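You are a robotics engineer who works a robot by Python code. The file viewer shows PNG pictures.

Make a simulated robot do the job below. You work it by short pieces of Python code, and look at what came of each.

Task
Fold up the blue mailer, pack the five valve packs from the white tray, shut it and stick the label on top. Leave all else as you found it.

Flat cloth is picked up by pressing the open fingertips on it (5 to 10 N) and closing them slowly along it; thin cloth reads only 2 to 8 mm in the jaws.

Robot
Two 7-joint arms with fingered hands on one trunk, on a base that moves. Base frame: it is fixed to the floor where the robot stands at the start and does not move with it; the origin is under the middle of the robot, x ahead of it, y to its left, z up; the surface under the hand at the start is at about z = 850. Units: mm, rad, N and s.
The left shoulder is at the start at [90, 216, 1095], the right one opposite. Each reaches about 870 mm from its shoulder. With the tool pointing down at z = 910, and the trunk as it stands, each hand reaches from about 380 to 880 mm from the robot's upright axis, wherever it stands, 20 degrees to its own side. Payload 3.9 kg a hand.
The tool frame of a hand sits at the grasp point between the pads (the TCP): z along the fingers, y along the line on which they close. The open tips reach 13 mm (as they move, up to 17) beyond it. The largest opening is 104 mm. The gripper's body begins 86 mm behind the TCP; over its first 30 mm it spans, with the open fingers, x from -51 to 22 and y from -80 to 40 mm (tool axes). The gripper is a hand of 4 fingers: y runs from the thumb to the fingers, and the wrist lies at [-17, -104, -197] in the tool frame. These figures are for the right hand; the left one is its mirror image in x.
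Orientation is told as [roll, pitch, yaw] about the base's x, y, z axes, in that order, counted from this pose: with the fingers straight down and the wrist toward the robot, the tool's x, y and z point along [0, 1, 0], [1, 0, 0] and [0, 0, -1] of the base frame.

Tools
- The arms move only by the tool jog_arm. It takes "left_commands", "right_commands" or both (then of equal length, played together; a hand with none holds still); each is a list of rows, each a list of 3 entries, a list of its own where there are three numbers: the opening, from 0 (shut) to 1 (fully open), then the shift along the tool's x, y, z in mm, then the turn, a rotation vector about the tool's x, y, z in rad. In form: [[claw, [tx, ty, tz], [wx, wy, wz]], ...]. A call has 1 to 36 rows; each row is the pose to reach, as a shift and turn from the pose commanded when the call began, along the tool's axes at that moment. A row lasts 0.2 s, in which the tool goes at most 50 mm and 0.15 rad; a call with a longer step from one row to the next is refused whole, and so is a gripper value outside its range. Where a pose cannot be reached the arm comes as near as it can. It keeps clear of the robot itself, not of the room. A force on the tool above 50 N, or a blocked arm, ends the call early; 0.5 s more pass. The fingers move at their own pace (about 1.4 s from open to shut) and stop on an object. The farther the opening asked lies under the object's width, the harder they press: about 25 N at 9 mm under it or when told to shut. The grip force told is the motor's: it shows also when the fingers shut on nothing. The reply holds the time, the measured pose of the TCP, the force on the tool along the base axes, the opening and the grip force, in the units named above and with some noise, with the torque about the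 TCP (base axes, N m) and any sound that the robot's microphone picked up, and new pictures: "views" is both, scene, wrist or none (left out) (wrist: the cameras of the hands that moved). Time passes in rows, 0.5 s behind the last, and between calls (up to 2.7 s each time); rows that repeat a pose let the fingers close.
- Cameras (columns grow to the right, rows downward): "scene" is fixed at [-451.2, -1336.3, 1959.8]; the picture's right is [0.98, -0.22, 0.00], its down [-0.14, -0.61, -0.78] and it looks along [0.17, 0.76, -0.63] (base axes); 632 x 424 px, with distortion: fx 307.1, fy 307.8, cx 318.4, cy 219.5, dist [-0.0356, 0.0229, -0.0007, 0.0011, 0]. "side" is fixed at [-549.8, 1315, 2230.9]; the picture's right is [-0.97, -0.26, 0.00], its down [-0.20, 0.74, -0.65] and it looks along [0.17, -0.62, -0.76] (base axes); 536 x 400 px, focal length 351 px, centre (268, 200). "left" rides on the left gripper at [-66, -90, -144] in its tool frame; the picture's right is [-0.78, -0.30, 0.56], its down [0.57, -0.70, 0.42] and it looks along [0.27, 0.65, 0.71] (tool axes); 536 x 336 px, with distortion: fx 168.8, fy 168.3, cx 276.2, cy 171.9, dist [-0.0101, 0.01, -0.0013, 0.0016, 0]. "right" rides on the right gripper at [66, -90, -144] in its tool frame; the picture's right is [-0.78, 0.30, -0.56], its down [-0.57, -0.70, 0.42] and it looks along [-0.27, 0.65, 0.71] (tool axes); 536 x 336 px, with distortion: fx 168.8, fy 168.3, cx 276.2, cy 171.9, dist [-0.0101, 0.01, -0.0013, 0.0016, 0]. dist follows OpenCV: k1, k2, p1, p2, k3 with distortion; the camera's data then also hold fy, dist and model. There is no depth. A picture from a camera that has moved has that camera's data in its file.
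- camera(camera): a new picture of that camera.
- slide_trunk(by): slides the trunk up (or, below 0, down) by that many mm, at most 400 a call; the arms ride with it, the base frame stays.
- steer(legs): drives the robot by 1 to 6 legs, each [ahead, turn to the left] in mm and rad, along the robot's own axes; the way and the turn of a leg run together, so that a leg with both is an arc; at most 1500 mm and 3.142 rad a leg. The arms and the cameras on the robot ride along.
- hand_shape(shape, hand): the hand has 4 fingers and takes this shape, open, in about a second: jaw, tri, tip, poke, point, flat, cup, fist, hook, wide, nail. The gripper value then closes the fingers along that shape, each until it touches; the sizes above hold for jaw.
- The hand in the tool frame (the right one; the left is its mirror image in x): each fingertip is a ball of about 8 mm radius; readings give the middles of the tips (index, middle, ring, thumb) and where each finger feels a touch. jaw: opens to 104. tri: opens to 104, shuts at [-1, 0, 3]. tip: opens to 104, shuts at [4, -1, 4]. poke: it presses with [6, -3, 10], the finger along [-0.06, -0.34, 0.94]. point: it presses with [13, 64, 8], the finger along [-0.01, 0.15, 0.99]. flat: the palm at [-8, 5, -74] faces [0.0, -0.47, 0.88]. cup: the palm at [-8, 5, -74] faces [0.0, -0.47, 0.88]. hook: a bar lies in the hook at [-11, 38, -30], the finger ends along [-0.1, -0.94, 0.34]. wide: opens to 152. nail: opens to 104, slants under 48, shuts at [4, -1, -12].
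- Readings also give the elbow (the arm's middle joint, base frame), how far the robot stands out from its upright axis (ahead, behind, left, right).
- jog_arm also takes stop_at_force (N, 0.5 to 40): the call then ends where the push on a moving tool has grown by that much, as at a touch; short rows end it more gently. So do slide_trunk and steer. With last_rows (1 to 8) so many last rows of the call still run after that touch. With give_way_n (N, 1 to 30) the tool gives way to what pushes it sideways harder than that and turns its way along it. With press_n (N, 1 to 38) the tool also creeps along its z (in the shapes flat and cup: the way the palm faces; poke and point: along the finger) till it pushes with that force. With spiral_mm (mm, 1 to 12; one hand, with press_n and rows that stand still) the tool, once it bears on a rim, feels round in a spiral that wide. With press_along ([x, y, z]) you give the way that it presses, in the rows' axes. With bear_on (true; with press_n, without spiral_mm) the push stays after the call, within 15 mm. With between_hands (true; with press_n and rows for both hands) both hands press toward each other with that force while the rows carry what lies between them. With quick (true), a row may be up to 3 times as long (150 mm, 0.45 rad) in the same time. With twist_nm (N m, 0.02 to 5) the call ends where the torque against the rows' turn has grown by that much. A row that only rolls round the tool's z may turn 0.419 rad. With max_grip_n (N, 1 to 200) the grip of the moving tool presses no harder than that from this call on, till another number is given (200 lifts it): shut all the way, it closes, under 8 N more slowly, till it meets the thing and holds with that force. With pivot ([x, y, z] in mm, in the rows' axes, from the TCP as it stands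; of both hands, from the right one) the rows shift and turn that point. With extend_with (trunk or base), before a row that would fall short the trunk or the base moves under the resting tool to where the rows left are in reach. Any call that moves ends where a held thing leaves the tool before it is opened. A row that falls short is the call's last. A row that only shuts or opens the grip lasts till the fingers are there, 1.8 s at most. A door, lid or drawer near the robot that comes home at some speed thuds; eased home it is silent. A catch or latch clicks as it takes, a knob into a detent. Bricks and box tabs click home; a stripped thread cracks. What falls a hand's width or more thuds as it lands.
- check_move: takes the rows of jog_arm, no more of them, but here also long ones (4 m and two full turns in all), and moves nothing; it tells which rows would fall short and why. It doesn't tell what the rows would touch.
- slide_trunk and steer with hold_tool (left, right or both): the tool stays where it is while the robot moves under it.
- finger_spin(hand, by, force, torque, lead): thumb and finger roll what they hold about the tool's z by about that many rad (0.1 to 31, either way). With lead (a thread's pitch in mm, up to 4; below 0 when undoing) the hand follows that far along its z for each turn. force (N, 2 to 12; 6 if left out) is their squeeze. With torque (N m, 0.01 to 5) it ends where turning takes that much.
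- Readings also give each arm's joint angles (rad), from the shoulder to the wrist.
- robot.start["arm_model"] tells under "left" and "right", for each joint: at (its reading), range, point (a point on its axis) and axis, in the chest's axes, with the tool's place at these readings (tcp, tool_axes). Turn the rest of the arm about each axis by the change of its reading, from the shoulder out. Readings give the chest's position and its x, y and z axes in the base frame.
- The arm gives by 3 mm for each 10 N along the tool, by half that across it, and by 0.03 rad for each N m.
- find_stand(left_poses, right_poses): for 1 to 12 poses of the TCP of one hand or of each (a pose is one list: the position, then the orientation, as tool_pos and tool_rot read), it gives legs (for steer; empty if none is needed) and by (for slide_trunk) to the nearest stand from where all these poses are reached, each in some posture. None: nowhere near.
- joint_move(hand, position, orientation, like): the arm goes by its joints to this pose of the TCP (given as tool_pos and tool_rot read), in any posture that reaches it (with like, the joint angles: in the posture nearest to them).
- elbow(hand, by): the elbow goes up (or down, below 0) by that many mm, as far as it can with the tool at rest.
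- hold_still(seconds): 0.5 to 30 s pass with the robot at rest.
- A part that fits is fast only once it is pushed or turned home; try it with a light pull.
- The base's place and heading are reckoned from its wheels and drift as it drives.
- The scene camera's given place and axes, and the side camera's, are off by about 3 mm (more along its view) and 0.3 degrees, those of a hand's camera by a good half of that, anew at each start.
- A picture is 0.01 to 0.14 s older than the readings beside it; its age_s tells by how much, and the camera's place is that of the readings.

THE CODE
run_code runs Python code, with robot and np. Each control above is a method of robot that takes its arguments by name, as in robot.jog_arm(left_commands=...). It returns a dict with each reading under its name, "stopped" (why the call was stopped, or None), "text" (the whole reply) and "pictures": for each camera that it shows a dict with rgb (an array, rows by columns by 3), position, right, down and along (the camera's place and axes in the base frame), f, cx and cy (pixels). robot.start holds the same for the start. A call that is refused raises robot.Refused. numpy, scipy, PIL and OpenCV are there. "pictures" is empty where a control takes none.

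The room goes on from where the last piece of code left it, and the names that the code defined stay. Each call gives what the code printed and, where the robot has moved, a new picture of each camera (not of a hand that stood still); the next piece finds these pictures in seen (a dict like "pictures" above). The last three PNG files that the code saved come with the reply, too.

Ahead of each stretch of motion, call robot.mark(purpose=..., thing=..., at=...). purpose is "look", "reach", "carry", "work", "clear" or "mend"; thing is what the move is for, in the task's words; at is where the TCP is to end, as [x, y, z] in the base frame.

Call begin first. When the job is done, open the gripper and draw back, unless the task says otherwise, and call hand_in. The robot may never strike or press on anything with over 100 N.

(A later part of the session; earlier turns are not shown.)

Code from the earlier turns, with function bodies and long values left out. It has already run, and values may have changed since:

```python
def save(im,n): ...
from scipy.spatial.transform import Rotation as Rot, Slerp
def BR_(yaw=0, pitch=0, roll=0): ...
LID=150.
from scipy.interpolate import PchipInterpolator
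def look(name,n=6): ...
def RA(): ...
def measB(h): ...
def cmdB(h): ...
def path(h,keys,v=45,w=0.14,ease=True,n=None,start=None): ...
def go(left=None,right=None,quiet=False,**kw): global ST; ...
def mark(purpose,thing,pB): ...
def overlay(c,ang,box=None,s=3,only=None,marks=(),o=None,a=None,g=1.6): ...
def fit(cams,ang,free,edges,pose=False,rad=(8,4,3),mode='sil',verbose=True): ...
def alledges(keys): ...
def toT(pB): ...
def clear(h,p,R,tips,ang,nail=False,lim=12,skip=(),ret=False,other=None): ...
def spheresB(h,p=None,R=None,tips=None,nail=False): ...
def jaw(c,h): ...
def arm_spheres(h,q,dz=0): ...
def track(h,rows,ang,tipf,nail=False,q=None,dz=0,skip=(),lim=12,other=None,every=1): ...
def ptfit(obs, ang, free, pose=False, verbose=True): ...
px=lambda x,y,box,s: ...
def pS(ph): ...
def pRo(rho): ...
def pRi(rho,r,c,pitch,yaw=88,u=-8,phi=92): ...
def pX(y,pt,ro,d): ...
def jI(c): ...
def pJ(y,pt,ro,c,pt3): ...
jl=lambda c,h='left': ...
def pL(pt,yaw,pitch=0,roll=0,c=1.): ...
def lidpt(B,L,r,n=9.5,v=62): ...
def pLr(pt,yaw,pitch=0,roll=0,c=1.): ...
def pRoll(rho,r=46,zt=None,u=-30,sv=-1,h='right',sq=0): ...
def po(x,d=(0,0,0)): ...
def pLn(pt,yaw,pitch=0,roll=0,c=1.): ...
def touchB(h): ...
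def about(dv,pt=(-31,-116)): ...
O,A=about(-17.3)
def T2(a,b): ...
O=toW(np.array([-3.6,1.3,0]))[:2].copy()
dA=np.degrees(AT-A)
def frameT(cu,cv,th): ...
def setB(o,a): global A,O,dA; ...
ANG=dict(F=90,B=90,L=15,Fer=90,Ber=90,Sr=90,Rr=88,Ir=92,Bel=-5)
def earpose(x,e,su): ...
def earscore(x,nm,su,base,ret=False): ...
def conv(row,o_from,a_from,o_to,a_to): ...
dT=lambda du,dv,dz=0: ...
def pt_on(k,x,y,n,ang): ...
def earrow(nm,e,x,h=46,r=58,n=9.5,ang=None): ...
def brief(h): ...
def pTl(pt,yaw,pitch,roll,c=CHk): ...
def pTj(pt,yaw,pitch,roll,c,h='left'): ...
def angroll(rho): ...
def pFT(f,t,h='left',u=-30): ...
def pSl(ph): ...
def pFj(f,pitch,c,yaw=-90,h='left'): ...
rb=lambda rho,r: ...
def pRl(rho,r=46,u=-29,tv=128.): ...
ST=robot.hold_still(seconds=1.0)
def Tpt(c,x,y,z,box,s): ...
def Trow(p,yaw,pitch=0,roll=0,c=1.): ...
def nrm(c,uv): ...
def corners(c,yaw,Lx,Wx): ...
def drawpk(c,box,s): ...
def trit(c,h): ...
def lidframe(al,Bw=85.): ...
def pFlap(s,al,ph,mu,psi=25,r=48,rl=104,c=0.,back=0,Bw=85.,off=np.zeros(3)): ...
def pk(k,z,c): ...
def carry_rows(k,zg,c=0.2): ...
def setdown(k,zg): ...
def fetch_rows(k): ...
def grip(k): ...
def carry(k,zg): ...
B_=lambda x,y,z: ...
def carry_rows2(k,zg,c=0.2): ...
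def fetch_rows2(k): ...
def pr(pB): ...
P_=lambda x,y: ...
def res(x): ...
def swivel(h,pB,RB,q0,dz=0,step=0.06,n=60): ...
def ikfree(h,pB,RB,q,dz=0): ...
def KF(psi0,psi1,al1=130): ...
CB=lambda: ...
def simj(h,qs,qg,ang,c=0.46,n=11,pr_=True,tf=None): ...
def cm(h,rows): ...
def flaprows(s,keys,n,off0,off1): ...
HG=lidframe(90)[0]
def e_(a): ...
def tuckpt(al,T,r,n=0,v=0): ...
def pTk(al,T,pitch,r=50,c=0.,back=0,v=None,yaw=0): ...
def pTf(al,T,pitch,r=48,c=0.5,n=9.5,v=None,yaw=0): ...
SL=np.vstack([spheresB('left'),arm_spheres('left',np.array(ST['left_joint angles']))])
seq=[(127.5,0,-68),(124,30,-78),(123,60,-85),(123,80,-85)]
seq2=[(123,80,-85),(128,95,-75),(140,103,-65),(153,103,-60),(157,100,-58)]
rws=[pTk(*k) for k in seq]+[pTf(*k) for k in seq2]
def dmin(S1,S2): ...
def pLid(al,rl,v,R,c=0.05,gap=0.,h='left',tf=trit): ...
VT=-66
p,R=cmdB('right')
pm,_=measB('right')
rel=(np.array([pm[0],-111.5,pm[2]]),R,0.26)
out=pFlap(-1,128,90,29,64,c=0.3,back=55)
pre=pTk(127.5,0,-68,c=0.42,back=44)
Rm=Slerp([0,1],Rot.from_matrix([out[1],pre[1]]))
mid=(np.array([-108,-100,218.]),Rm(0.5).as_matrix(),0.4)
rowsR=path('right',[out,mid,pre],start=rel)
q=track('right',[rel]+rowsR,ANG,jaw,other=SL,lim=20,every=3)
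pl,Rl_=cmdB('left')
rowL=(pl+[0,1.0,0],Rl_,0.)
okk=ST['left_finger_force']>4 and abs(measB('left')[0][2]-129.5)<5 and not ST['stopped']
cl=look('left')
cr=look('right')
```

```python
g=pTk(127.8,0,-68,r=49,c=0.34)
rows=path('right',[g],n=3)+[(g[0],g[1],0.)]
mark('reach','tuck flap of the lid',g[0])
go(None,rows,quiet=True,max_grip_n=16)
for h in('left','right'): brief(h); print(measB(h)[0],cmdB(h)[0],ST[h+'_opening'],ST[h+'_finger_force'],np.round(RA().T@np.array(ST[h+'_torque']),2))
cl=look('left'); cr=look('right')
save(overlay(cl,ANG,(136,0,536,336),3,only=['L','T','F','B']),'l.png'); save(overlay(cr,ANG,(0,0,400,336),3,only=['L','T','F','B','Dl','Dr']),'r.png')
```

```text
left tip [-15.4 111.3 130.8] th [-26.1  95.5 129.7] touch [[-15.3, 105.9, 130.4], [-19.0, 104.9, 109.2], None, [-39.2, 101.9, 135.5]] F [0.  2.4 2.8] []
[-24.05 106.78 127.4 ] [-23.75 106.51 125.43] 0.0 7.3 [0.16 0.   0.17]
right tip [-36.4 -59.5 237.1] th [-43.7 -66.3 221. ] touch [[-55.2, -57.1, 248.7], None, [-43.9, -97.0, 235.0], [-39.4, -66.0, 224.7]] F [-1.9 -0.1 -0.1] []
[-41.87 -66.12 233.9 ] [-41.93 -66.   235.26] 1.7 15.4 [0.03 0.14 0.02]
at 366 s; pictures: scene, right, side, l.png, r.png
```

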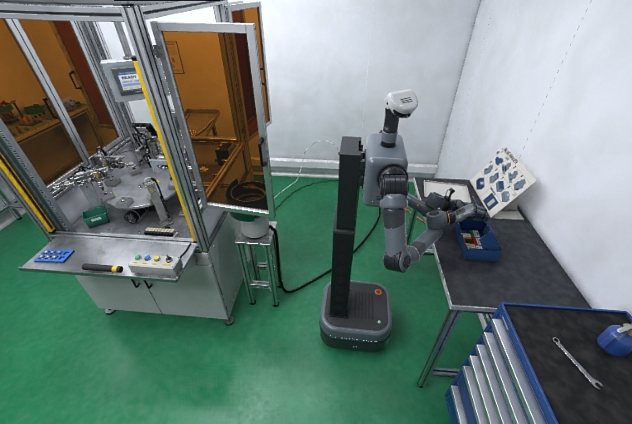

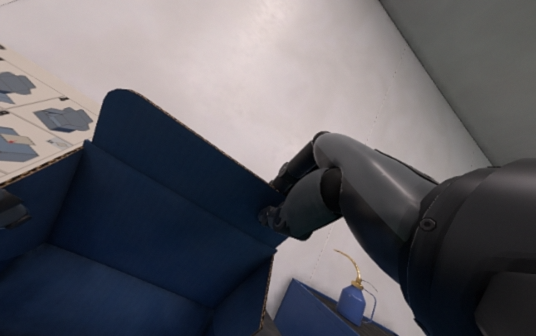

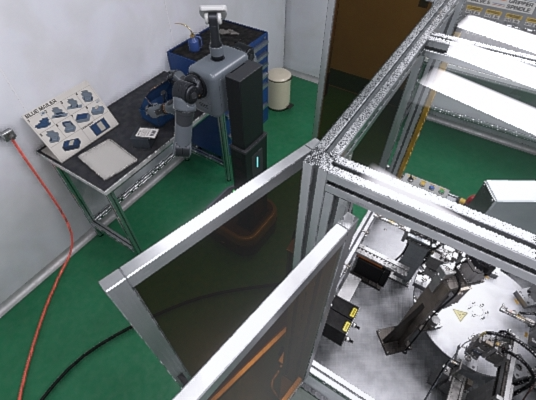

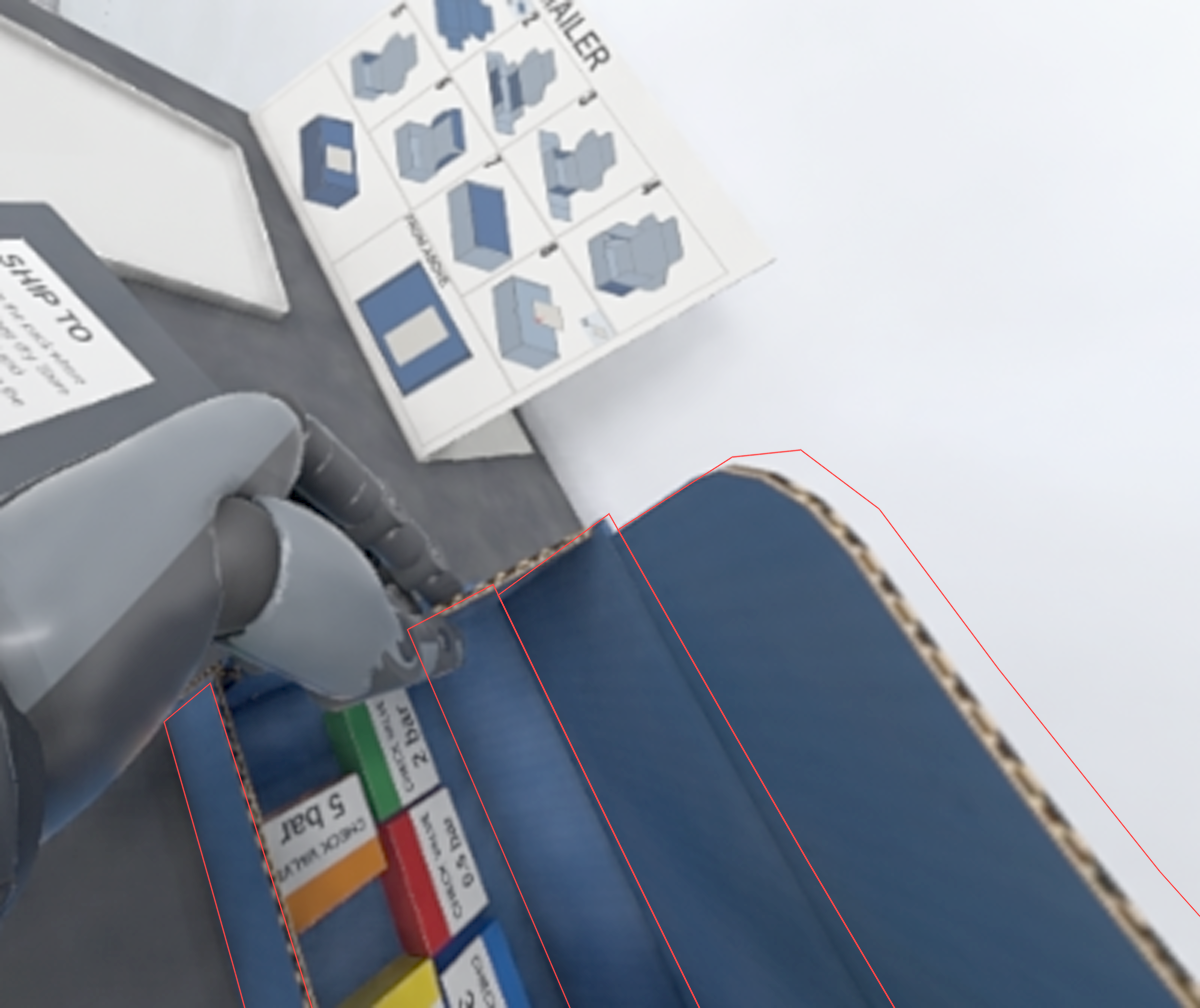

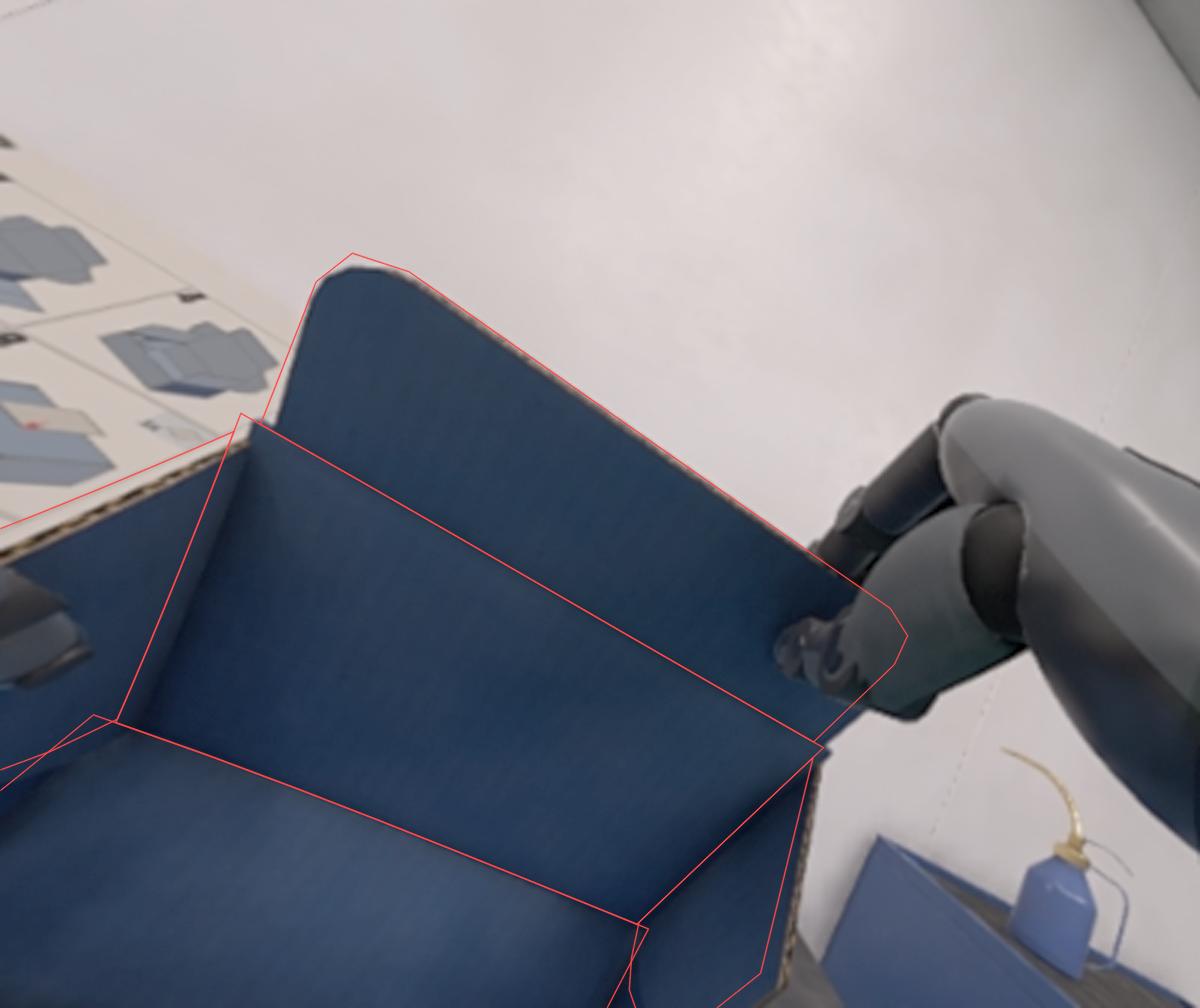

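```python
ANG.update(L=43,T=4)
SR=np.vstack([spheresB('right'),arm_spheres('right',np.array(ST['right_joint angles']))])
p,R=cmdB('left'); pm,_=measB('left')
relL=(np.array([pm[0]-0.5,109.5,pm[2]]),R,0.28)
outL=pFlap(1,128,90,31,64,c=0.3,back=50)
RT=BR_(-78,0,-4)
top=pLid(124.5,62,25,RT)
print(top[0],outL[0])
ks=[outL,(np.array([-50,165,180.]),BR_(10,-5,-42),0.15),(np.array([30,165,185.]),BR_(-35,0,-15),0.05),(top[0]+[22,55,22],BR_(-68,0,-6),0.05),top]
rowsL=path('left',ks,start=relL); print(len(rowsL))
q=track('left',[relL]+rowsL,ANG,trit,other=SR,lim=20,every=2)
print(cm('left',rowsL+[pLid(a,62,25,RT) for a in(140,157,175)]))
```

```text
[ 58.84  27.92 139.97] [-66.21 112.5  152.35]
23
0 [-25. 110. 127.] q [-0.1  0.4 -0.8  1.9 -0.8 -1.1  2.9]  arm/other:36 | middle_tip/Dl:8 index_tip/Dl:10 thumb_tip/Dl:11 thumb/Dl:13
2 [-66. 113. 154.] q [-0.2  0.6 -0.8  2.1 -0.7 -1.   2.8]   | middle_tip/Dl:18 index_tip/Dl:19
4 [-65. 126. 165.] q [-0.1  0.8 -0.7  2.2 -0.6 -0.9  2.6]   | 
6 [-61. 144. 173.] q [-0.1  1.  -0.7  2.2 -0.3 -0.7  2.4]   | 
8 [-56. 159. 177.] q [ 0.   1.3 -0.7  2.2 -0.1 -0.5  2.3]   | 
10 [-49. 165. 180.] q [ 0.3  1.5 -0.9  2.2  0.1 -0.4  2.1]   | 
12 [-32. 165. 182.] q [ 0.7  1.5 -1.3  2.2  0.4 -0.2  1.7]   | 
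14 [ -5. 165. 184.] q [ 1.4  1.5 -1.9  2.1  1.1 -0.2  1.1]   | 
16 [ 24. 165. 185.] q [ 1.6  1.3 -1.9  1.9  1.9 -0.3  0.2]   | 
18 [ 51. 152. 182.] q [ 1.5  1.2 -1.7  1.6  2.1 -0.6 -0.3]   | 
20 [ 77. 108. 170.] q [ 1.4  0.9 -1.5  1.4  2.2 -0.7 -0.6]   | 
22 [ 68.  46. 147.] q [ 1.4  0.8 -1.5  1.3  2.1 -0.8 -0.7]   | index_tip/L:16 thumb_tip/L:17
23 [ 59.  28. 140.] q [ 1.4  0.7 -1.5  1.3  2.1 -0.8 -0.8]   | index_tip/L:4 thumb_tip/L:6 thumb/L:14 index/L:14 middle_tip/L:17
every row is in reach
at 366 s; pictures: scene, side
```

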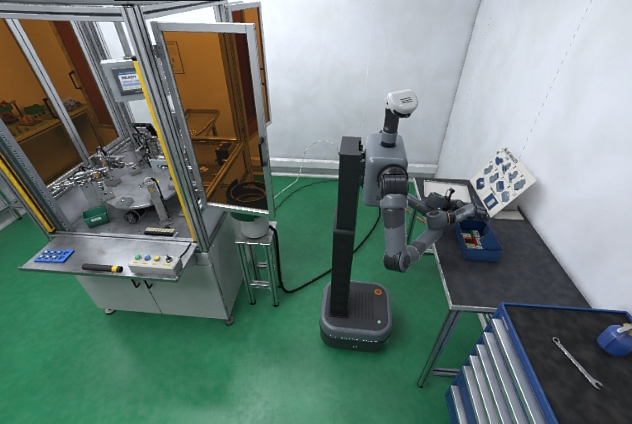

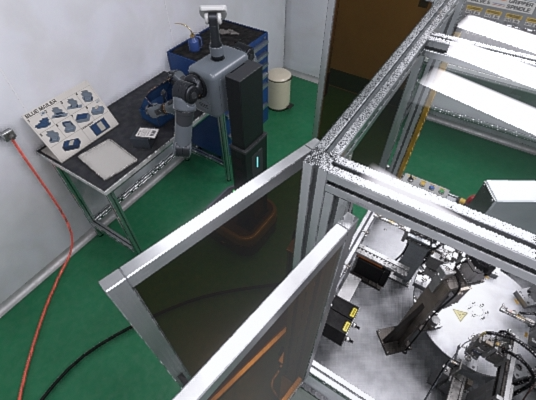

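```python
top=pLid(124.5,62,25,RT,gap=2)
ks[-1]=top; rowsL=path('left',ks,start=relL)
mark('clear','left side flap',outL[0])
go([relL],None,quiet=True)
for h in('left','right'): brief(h)
if ST['right_finger_force']>8 and not ST['stopped']:
    mark('reach','lid of the mailer',top[0])
    go(rowsL,None,quiet=True)
    for h in('left','right'): brief(h); print(measB(h)[0],cmdB(h)[0],ST[h+'_opening'],ST[h+'_finger_force'],ST[h+'_joint angles'],np.round(RA().T@np.array(ST[h+'_torque']),2))
cl=look('left'); cr=look('right'); cs=look('scene')
an,_,_=fit([cr,cl,cs],dict(ANG,L=41,T=10),['L','T'],alledges(['T','Dl','Dr']),rad=(6,3,2))
save(overlay(cl,an,(136,0,536,336),3,only=['L','T','F','B','Sl']),'l.png'); save(overlay(cr,an,(0,0,400,336),3,only=['L','T','F','B','Dl','Dr']),'r.png'); save(overlay(cs,an,(430,180,550,280),8),'s.png')
```

```text
left tip [-12.9 113.5 129.9] th [-26.6  93.  130.6] touch [None, [-20.7, 107.7, 112.7], None, None] F [0.3 1.9 0.4] []
right tip [-35.9 -60.2 235.2] th [-43.  -66.4 220.5] touch [[-54.2, -58.6, 245.2], [-41.1, -77.5, 232.4], [-43.1, -96.4, 232.6], [-38.3, -65.9, 224.3]] F [0.2 0.8 0.6] []
left tip [ 53.9  16.3 137.4] th [ 56.7  39.1 138.8] touch [] F [-0.  -0.5 -1.5] []
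[ 59.89  27.26 141.1 ] [ 60.49  27.92 141.1 ] 3.8 0.1 [1.306, 0.74, -1.375, 1.328, 1.981, -0.857, -0.705] [0.02 0.02 0.  ]
right tip [-35.8 -60.3 235.1] th [-42.8 -66.6 220.4] touch [[-54.3, -59.4, 243.6], [-40.6, -78.4, 231.6], [-41.8, -97.1, 232.7], [-38.5, -66.8, 224.9]] F [-0.2 -0.4 -1.2] []
[-40.56 -66.84 233.1 ] [-41.93 -66.   235.26] 0.0 15.8 [0.082, 0.581, -0.88, 1.915, -1.511, -0.979, 1.841] [-0.01  0.16 -0.01]
{'L': 41.9, 'T': 14.1} n [3, 12, 27] med 0.33
at 371 s; pictures: scene, left, side, l.png, r.png, s.png
```

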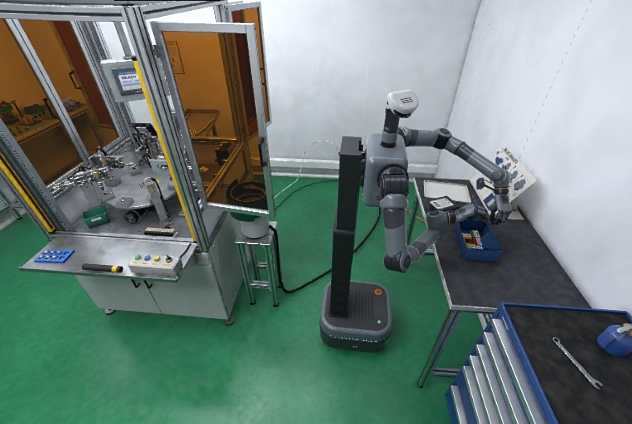

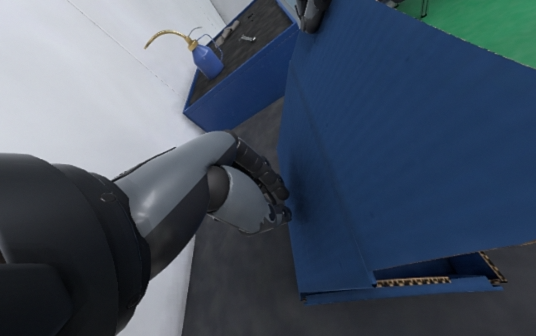

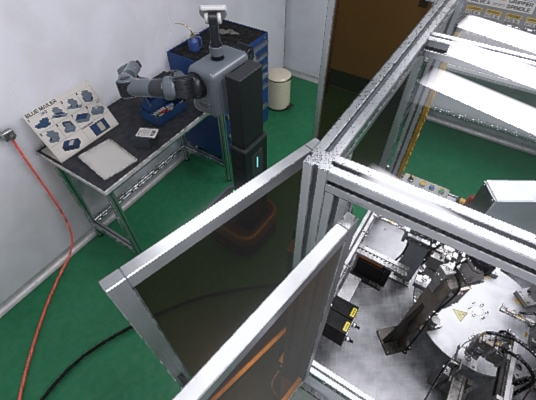

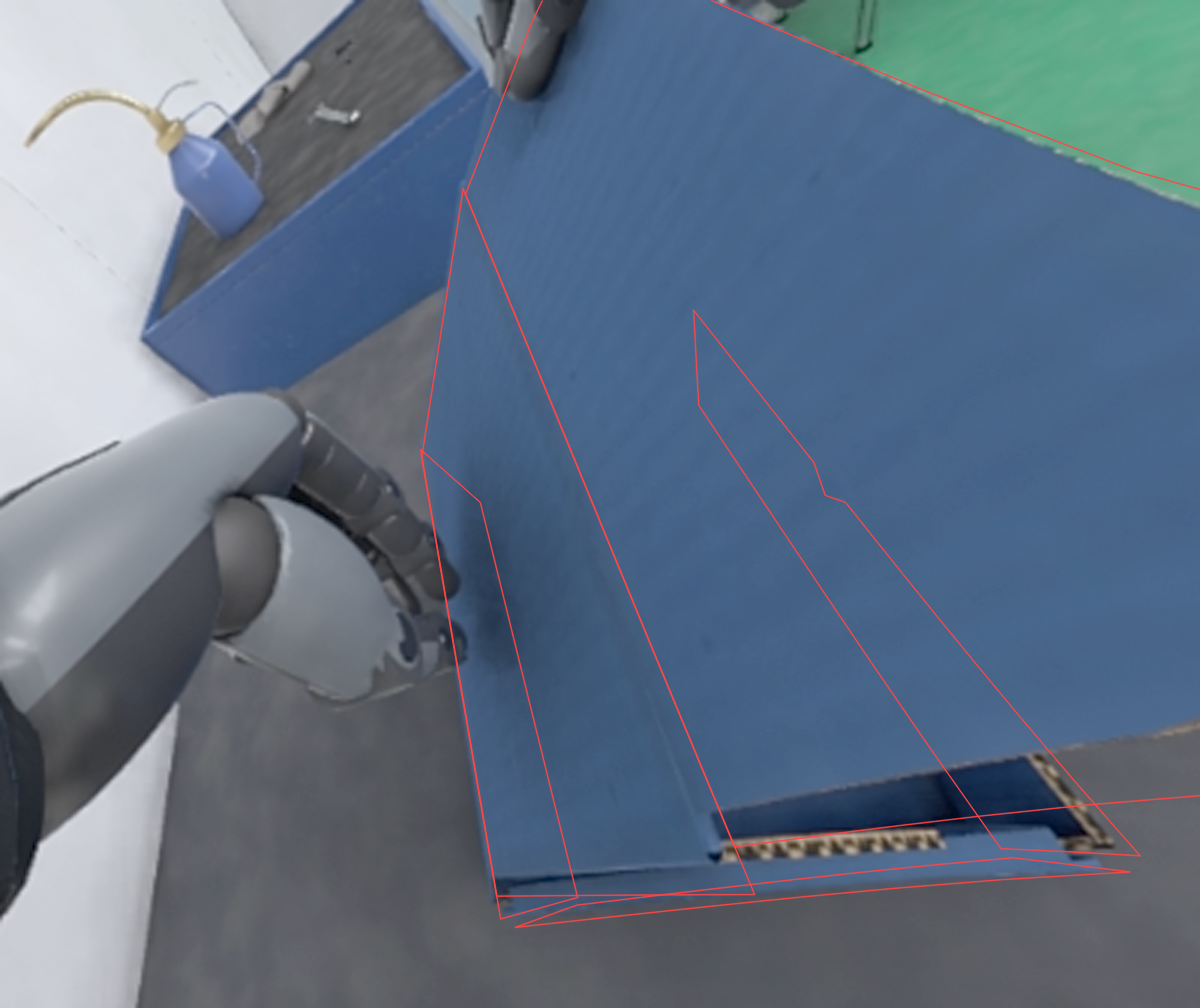

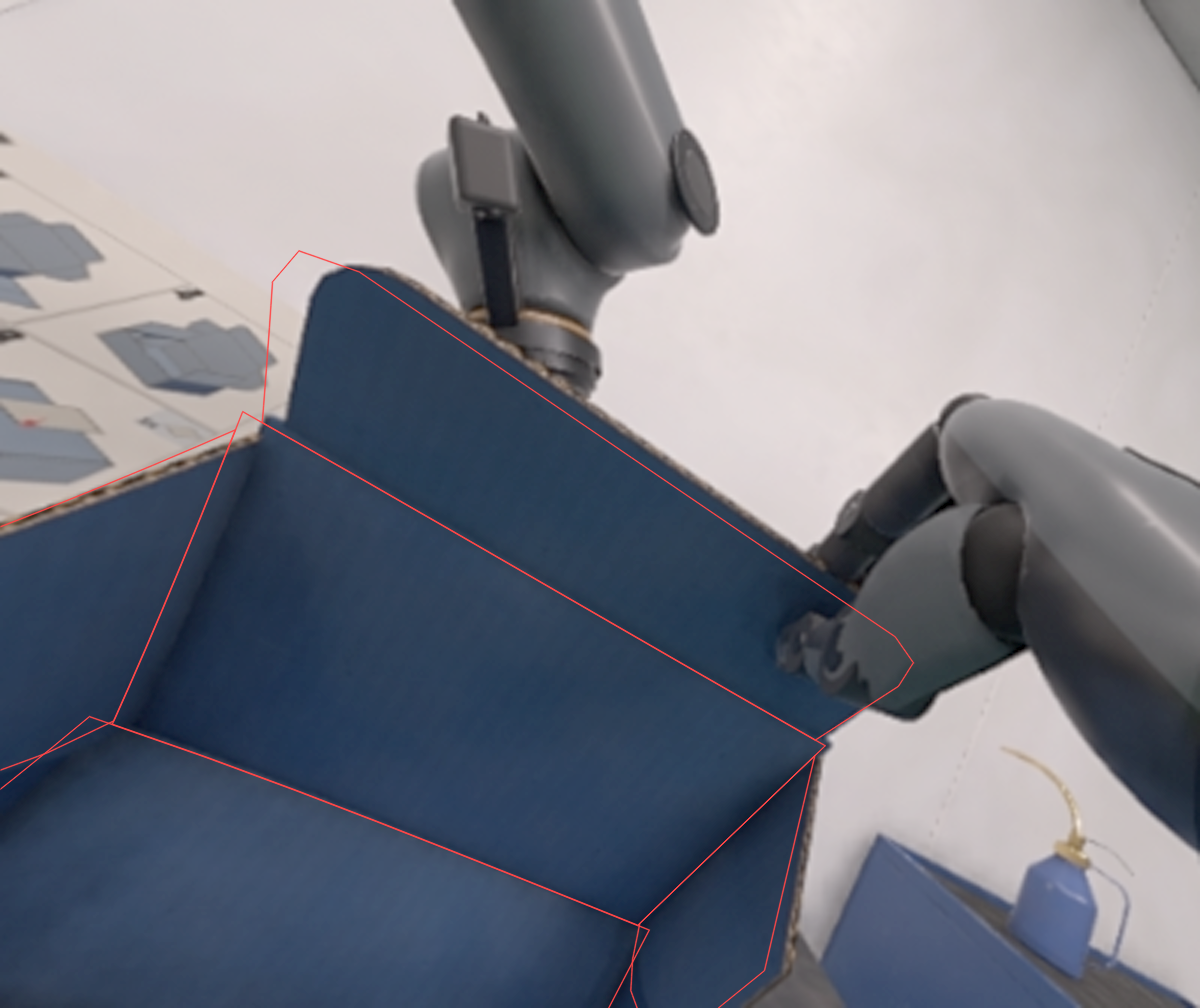

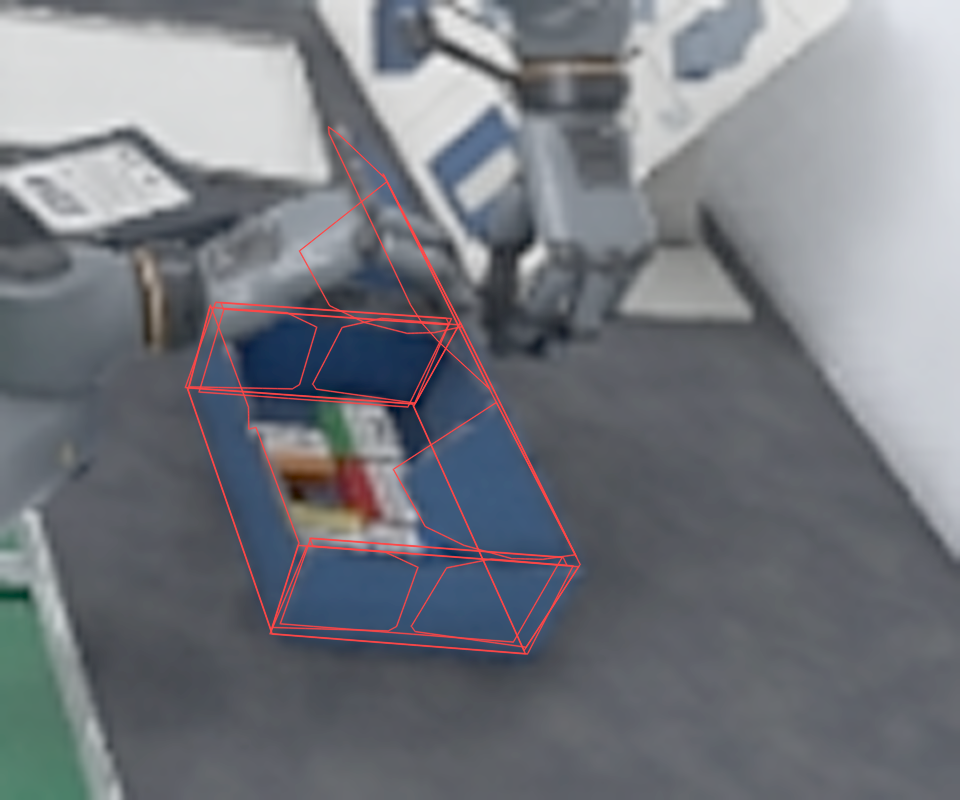

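```python
bl=(136,0,536,336); br=(0,0,400,336)
obs=[(cl,'L',2,px(712,856,bl,3)),(cl,'L',1,px(466,182,bl,3)),(cl,'T',7,px(722,811,bl,3)),(cl,'L',3,px(500,882,bl,3)),
     (cr,'L',2,px(264,416,br,3)),(cr,'L',1,px(832,742,br,3)),(cr,'T',7,px(286,427,br,3)),(cl,[-78,120,79],0,px(1102,861,bl,3)),(cl,[78,120,79],0,px(499,903,bl,3))]
an,o2,a2=ptfit(obs,dict(ANG,L=42,T=8),['L'],pose=True)
O_,A_=O.copy(),A
setB(o2,a2)
an,_,_=fit([cr,cl],dict(an,T=8),['T'],alledges(['T']),rad=(6,3,2))
save(overlay(cl,an,(136,0,536,336),3,only=['L','T','F','B','Sl']),'l.png'); save(overlay(cr,an,(0,0,400,336),3,only=['L','T','F','B','Dl','Dr']),'r.png')
for h in('left','right'): brief(h); print(measB(h)[0],cmdB(h)[0])
```

```text
{'L': 41.7} [ 0.08 -4.42 -1.14] res [ 1.2  0.4 -0.6 -0.6 -7.6  0.9 -4.2 -1.9  0.4  2.1  0.9  2.7 -0.7  1.9  0.6 -1.3  1.3  1.2]
{'T': 10.0} n [4, 1] med 0.52 
left tip [ 53.4  21.8 137.4] th [ 55.8  44.6 138.8] touch [] F [-0.  -0.5 -1.5] []
[ 59.17  32.87 141.1 ] [ 59.76  33.55 141.1 ]
right tip [-34.8 -56.6 235.1] th [-41.7 -63.  220.4] touch [[-53.3, -56.1, 243.6], [-39.2, -74.8, 231.6], [-40.0, -93.5, 232.7], [-37.3, -63.1, 224.9]] F [-0.2 -0.4 -1.2] []
[-39.39 -63.21 233.1 ] [-40.77 -62.4  235.26]
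at 371 s; pictures: l.png, r.png
```

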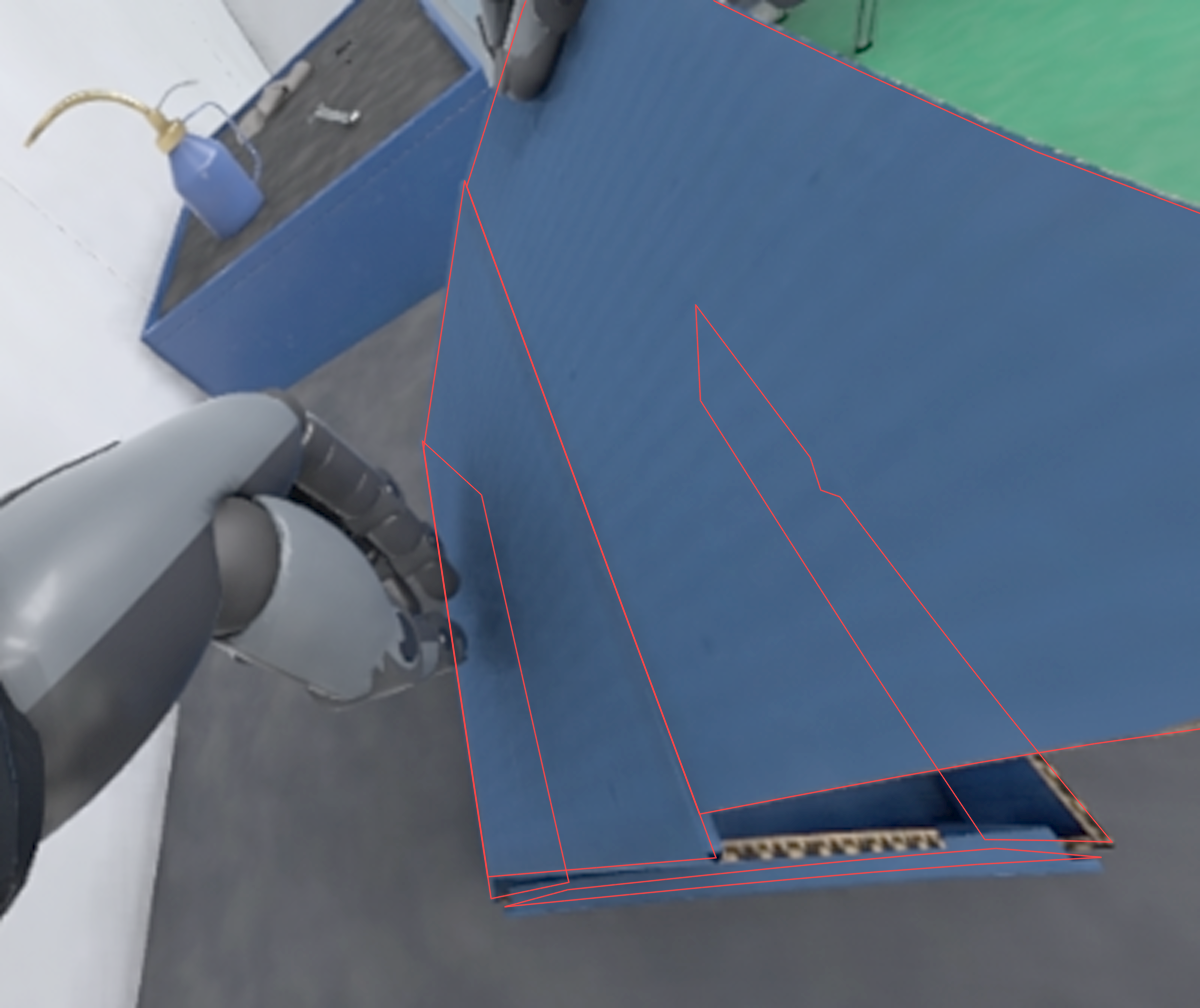

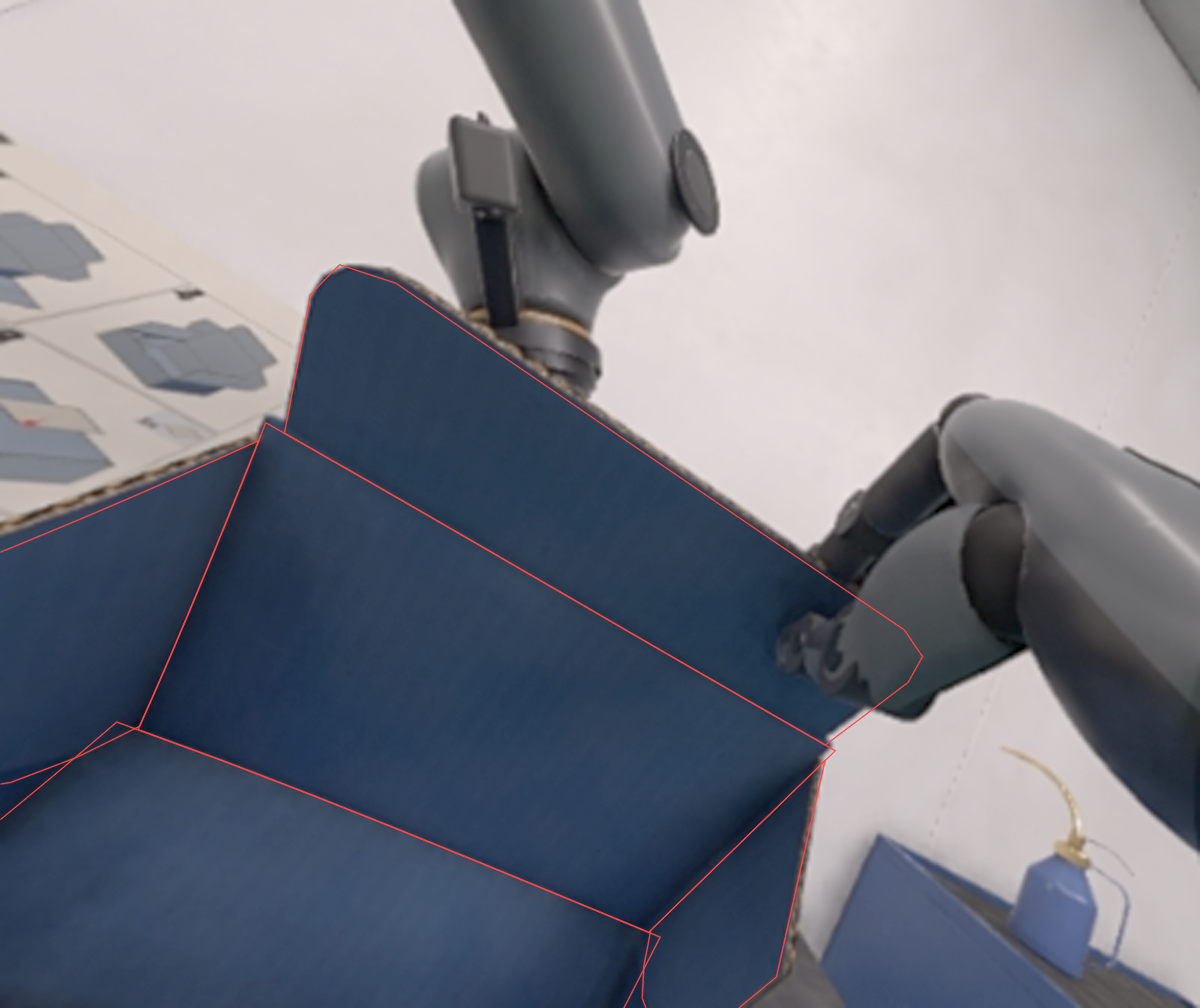

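```python
ANG.update(L=41.5,T=9)
p,R=cmdB('right'); VT=p[1]
def tuckrows(keys,n,fn,off0=np.zeros(3),off1=np.zeros(3)):
    K=np.array(keys,float); f=PchipInterpolator(np.linspace(0,1,len(K)),K)
    w=np.ones(n); w[0]=w[-1]=0.55; ts=np.cumsum(w)/w.sum(); out=[]
    for a in ts:
        r_=fn(*f(a)); out.append((r_[0]+np.array(off0)*(1-a)+np.array(off1)*a,r_[1],r_[2]))
    return out,[f(a) for a in ts]
keys=[(126.5,9,-68),(125.5,38,-83),(125,68,-88)]
fn=lambda al,T,pi_:pTk(al,T,pi_,r=45.8,yaw=0.6)
off0=p-fn(*keys[0])[0]; print(off0)
rows,ks_=tuckrows(keys,8,fn,off0,[0.5,0,-0.5])
SL=np.vstack([spheresB('left'),arm_spheres('left',np.array(ST['left_joint angles']))])
track('right',rows,lambda i:dict(ANG,L=ks_[i][0]-85,T=ks_[i][1]),jaw,other=SL,lim=25,every=4,skip=('T',))
mark('work','tuck flap of the lid',rows[-1][0])
go(None,rows,quiet=True)
for h in('left','right'): brief(h); print(measB(h)[0],cmdB(h)[0],ST[h+'_opening'],ST[h+'_finger_force'],np.round(RA().T@np.array(ST[h+'_torque']),2))
cl=look('left'); cr=look('right'); cs=look('scene')
an=dict(ANG,L=40,T=68)
save(overlay(cl,an,(136,0,536,336),3,only=['L','T','F','B','Sl']),'l.png'); save(overlay(cr,an,(0,0,400,336),3,only=['L','T','F','B','Dl','Dr']),'r.png'); save(overlay(cs,an,(430,180,550,280),8),'s.png')
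```

```text
[1.08 0.03 4.56]
0 [-43. -62. 232.] q [ 0.1  0.6 -0.9  1.9 -1.6 -1.   1.9]   | 
4 [-52. -62. 207.] q [ 0.2  0.6 -1.   1.6 -1.9 -1.2  2.2]   | 
7 [-50. -62. 189.] q [ 0.2  0.5 -1.   1.5 -1.9 -1.3  2.3]   | 
left tip [ 53.5  23.  139.4] th [ 55.8  45.8 140.8] touch [] F [ 0.2  0.2 -0.1] []
[ 59.26  34.08 143.1 ] [ 59.76  33.55 141.1 ] 3.8 0.1 [ 0.01 -0.04  0.01]
right tip [-48.5 -56.5 191. ] th [-50.9 -62.9 176.2] touch [[-50.5, -56.2, 186.3], [-52.1, -74.3, 186.7], [-52.4, -92.5, 187.5], [-48.5, -62.1, 182.3]] F [-2.6  0.   3.2] []
[-52.24 -63.02 187.5 ] [-50.38 -62.44 188.9 ] 0.2 15.8 [-0.09  0.1   0.02]
at 373 s; pictures: scene, right, side, l.png, r.png, s.png
```

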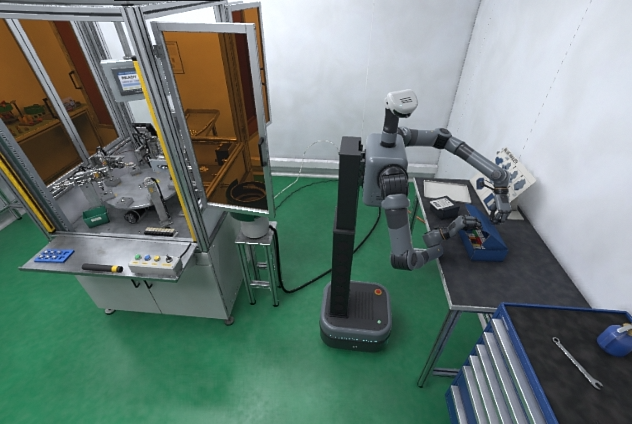

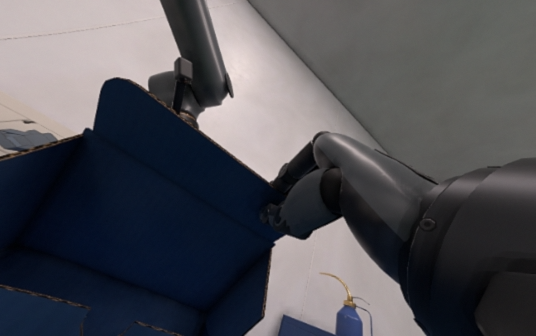

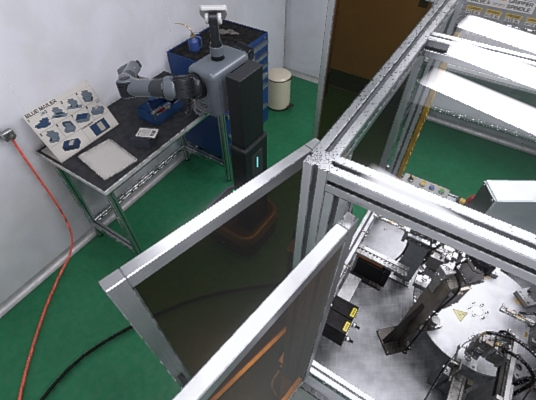

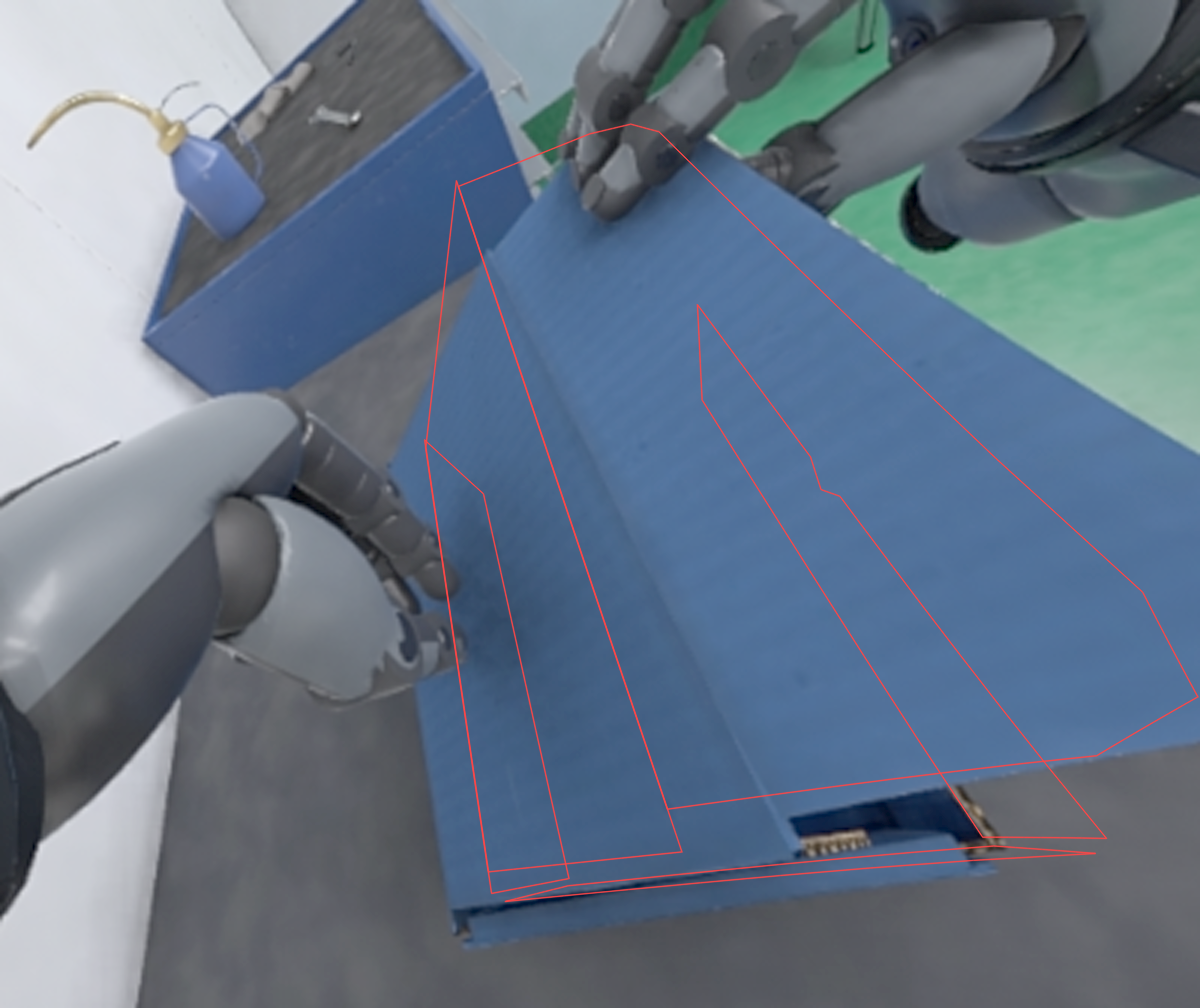

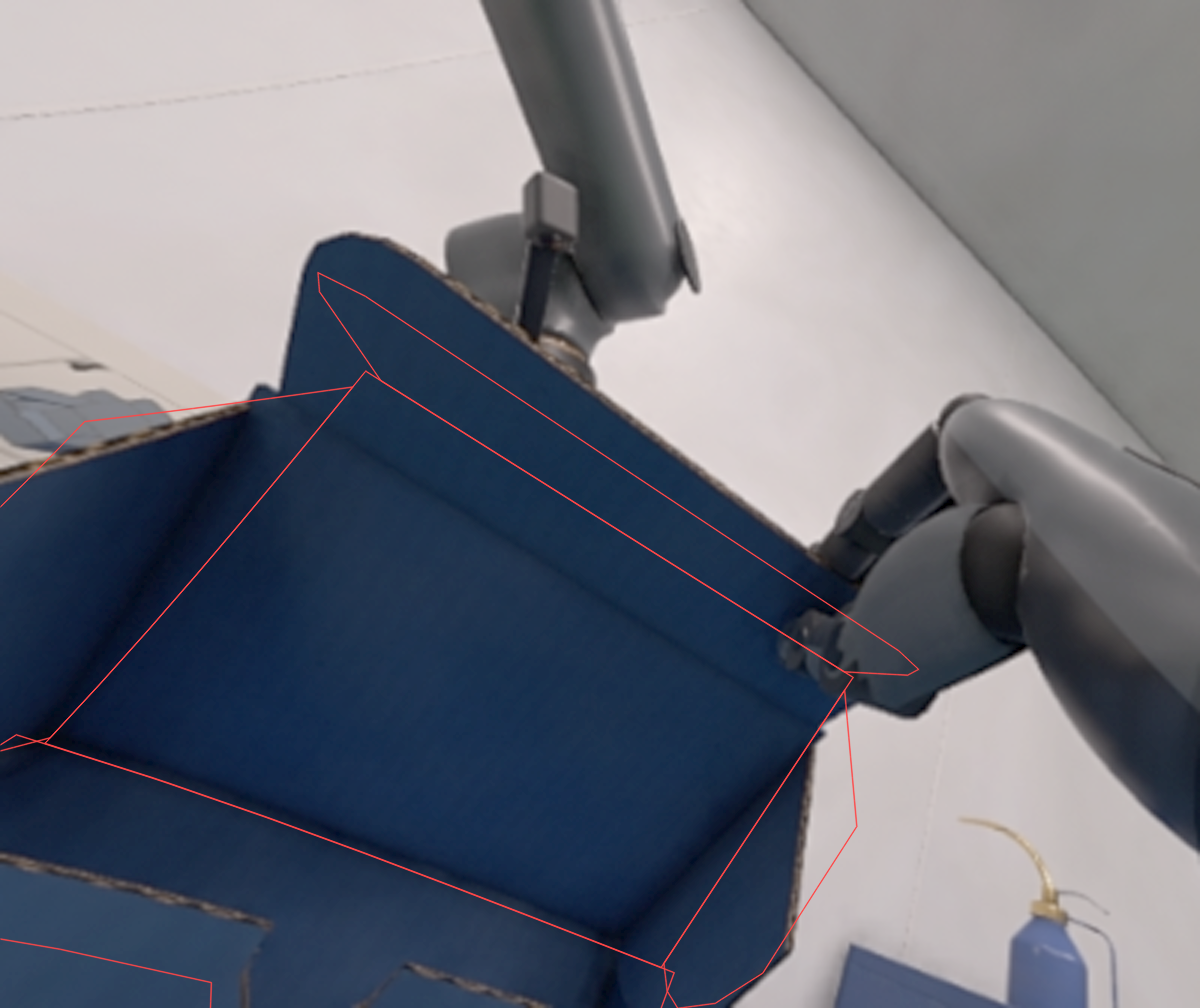

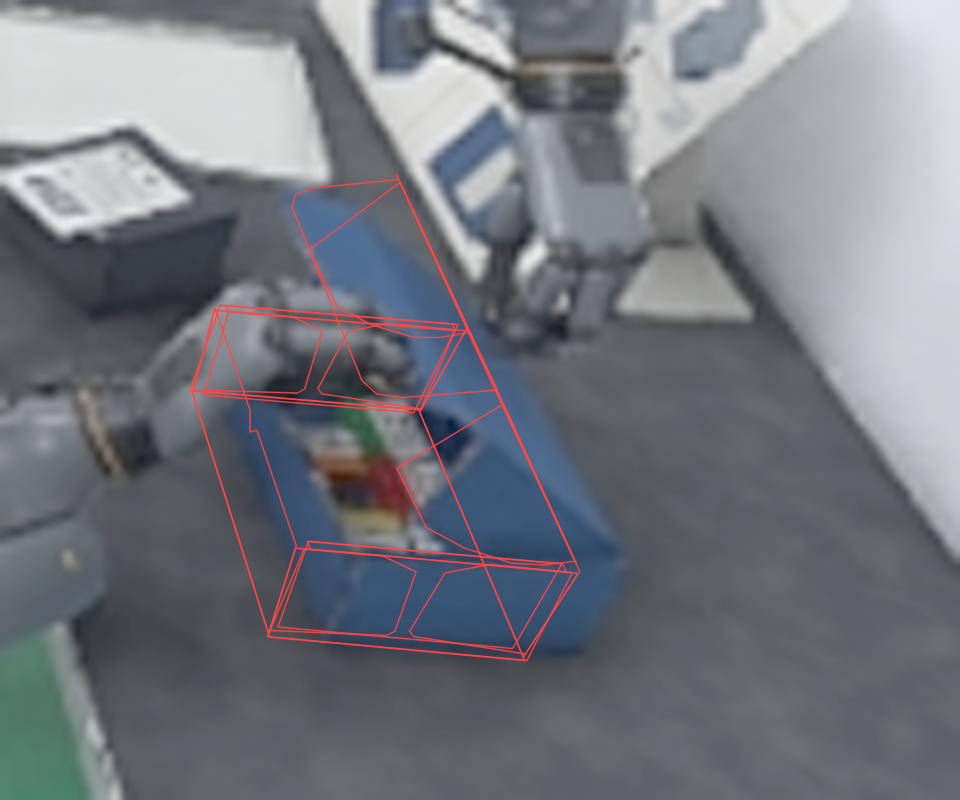

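```python
obs=[(cl,'L',2,px(797,853,bl,3)),(cl,'L',1,px(489,252,bl,3)),(cl,'L',3,px(455,912,bl,3)),(cl,'L',0,px(390,468,bl,3)),
     (cr,'L',2,px(259,387,br,3)),(cr,'L',1,px(823,733,br,3)),(cr,'F',4,px(270,924,br,3)),(cr,'F',2,px(408,966,br,3)),(cl,'F',5,px(1002,846,bl,3))]
an,o2,a2=ptfit(obs[:6]+obs[8:],dict(ANG,L=55,T=25),['L'],pose=True)
setB(o2,a2)
an,_,_=fit([cr,cl],dict(an,T=25),['T'],alledges(['T']),rad=(8,4,2))
ANG.update(L=an['L'],T=an['T'])
save(overlay(cl,an,(136,0,536,336),3,only=['L','T','F','B','Sl']),'l.png'); save(overlay(cr,an,(0,0,400,336),3,only=['L','T','F','B','Dl','Dr']),'r.png'); save(overlay(cs,an,(430,180,550,280),8),'s.png')
for h in('left','right'): brief(h); print(measB(h)[0],cmdB(h)[0])
print(toT(np.zeros(3)),dA)
```

```text
{'L': 56.4} [24.63  5.1   3.61] res [-0.2  1.3 -0.6 -1.3 -1.3 -1.1 -1.7  3.8 -0.4  0.5  1.1  1.1  1.8 -1.1]
{'T': 14.6} n [5, 7] med 0.53 
left tip [ 30.   16.  139.4] th [ 33.7  38.7 140.8] touch [] F [ 0.2  0.2 -0.1] []
[ 36.38  26.74 143.1 ] [ 36.85  26.18 141.1 ]
right tip [-76.9 -56.8 191. ] th [-79.7 -63.1 176.2] touch [[-78.8, -56.4, 186.3], [-81.5, -74.4, 186.7], [-83.0, -92.6, 187.5], [-77.3, -62.4, 182.3]] F [-2.6  0.2  3.2] []
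[-81.   -63.14 187.5 ] [-79.11 -62.68 188.9 ]
[43.11 82.23  0.  ] -0.9249440205434549
at 373 s; pictures: l.png, r.png, s.png
```

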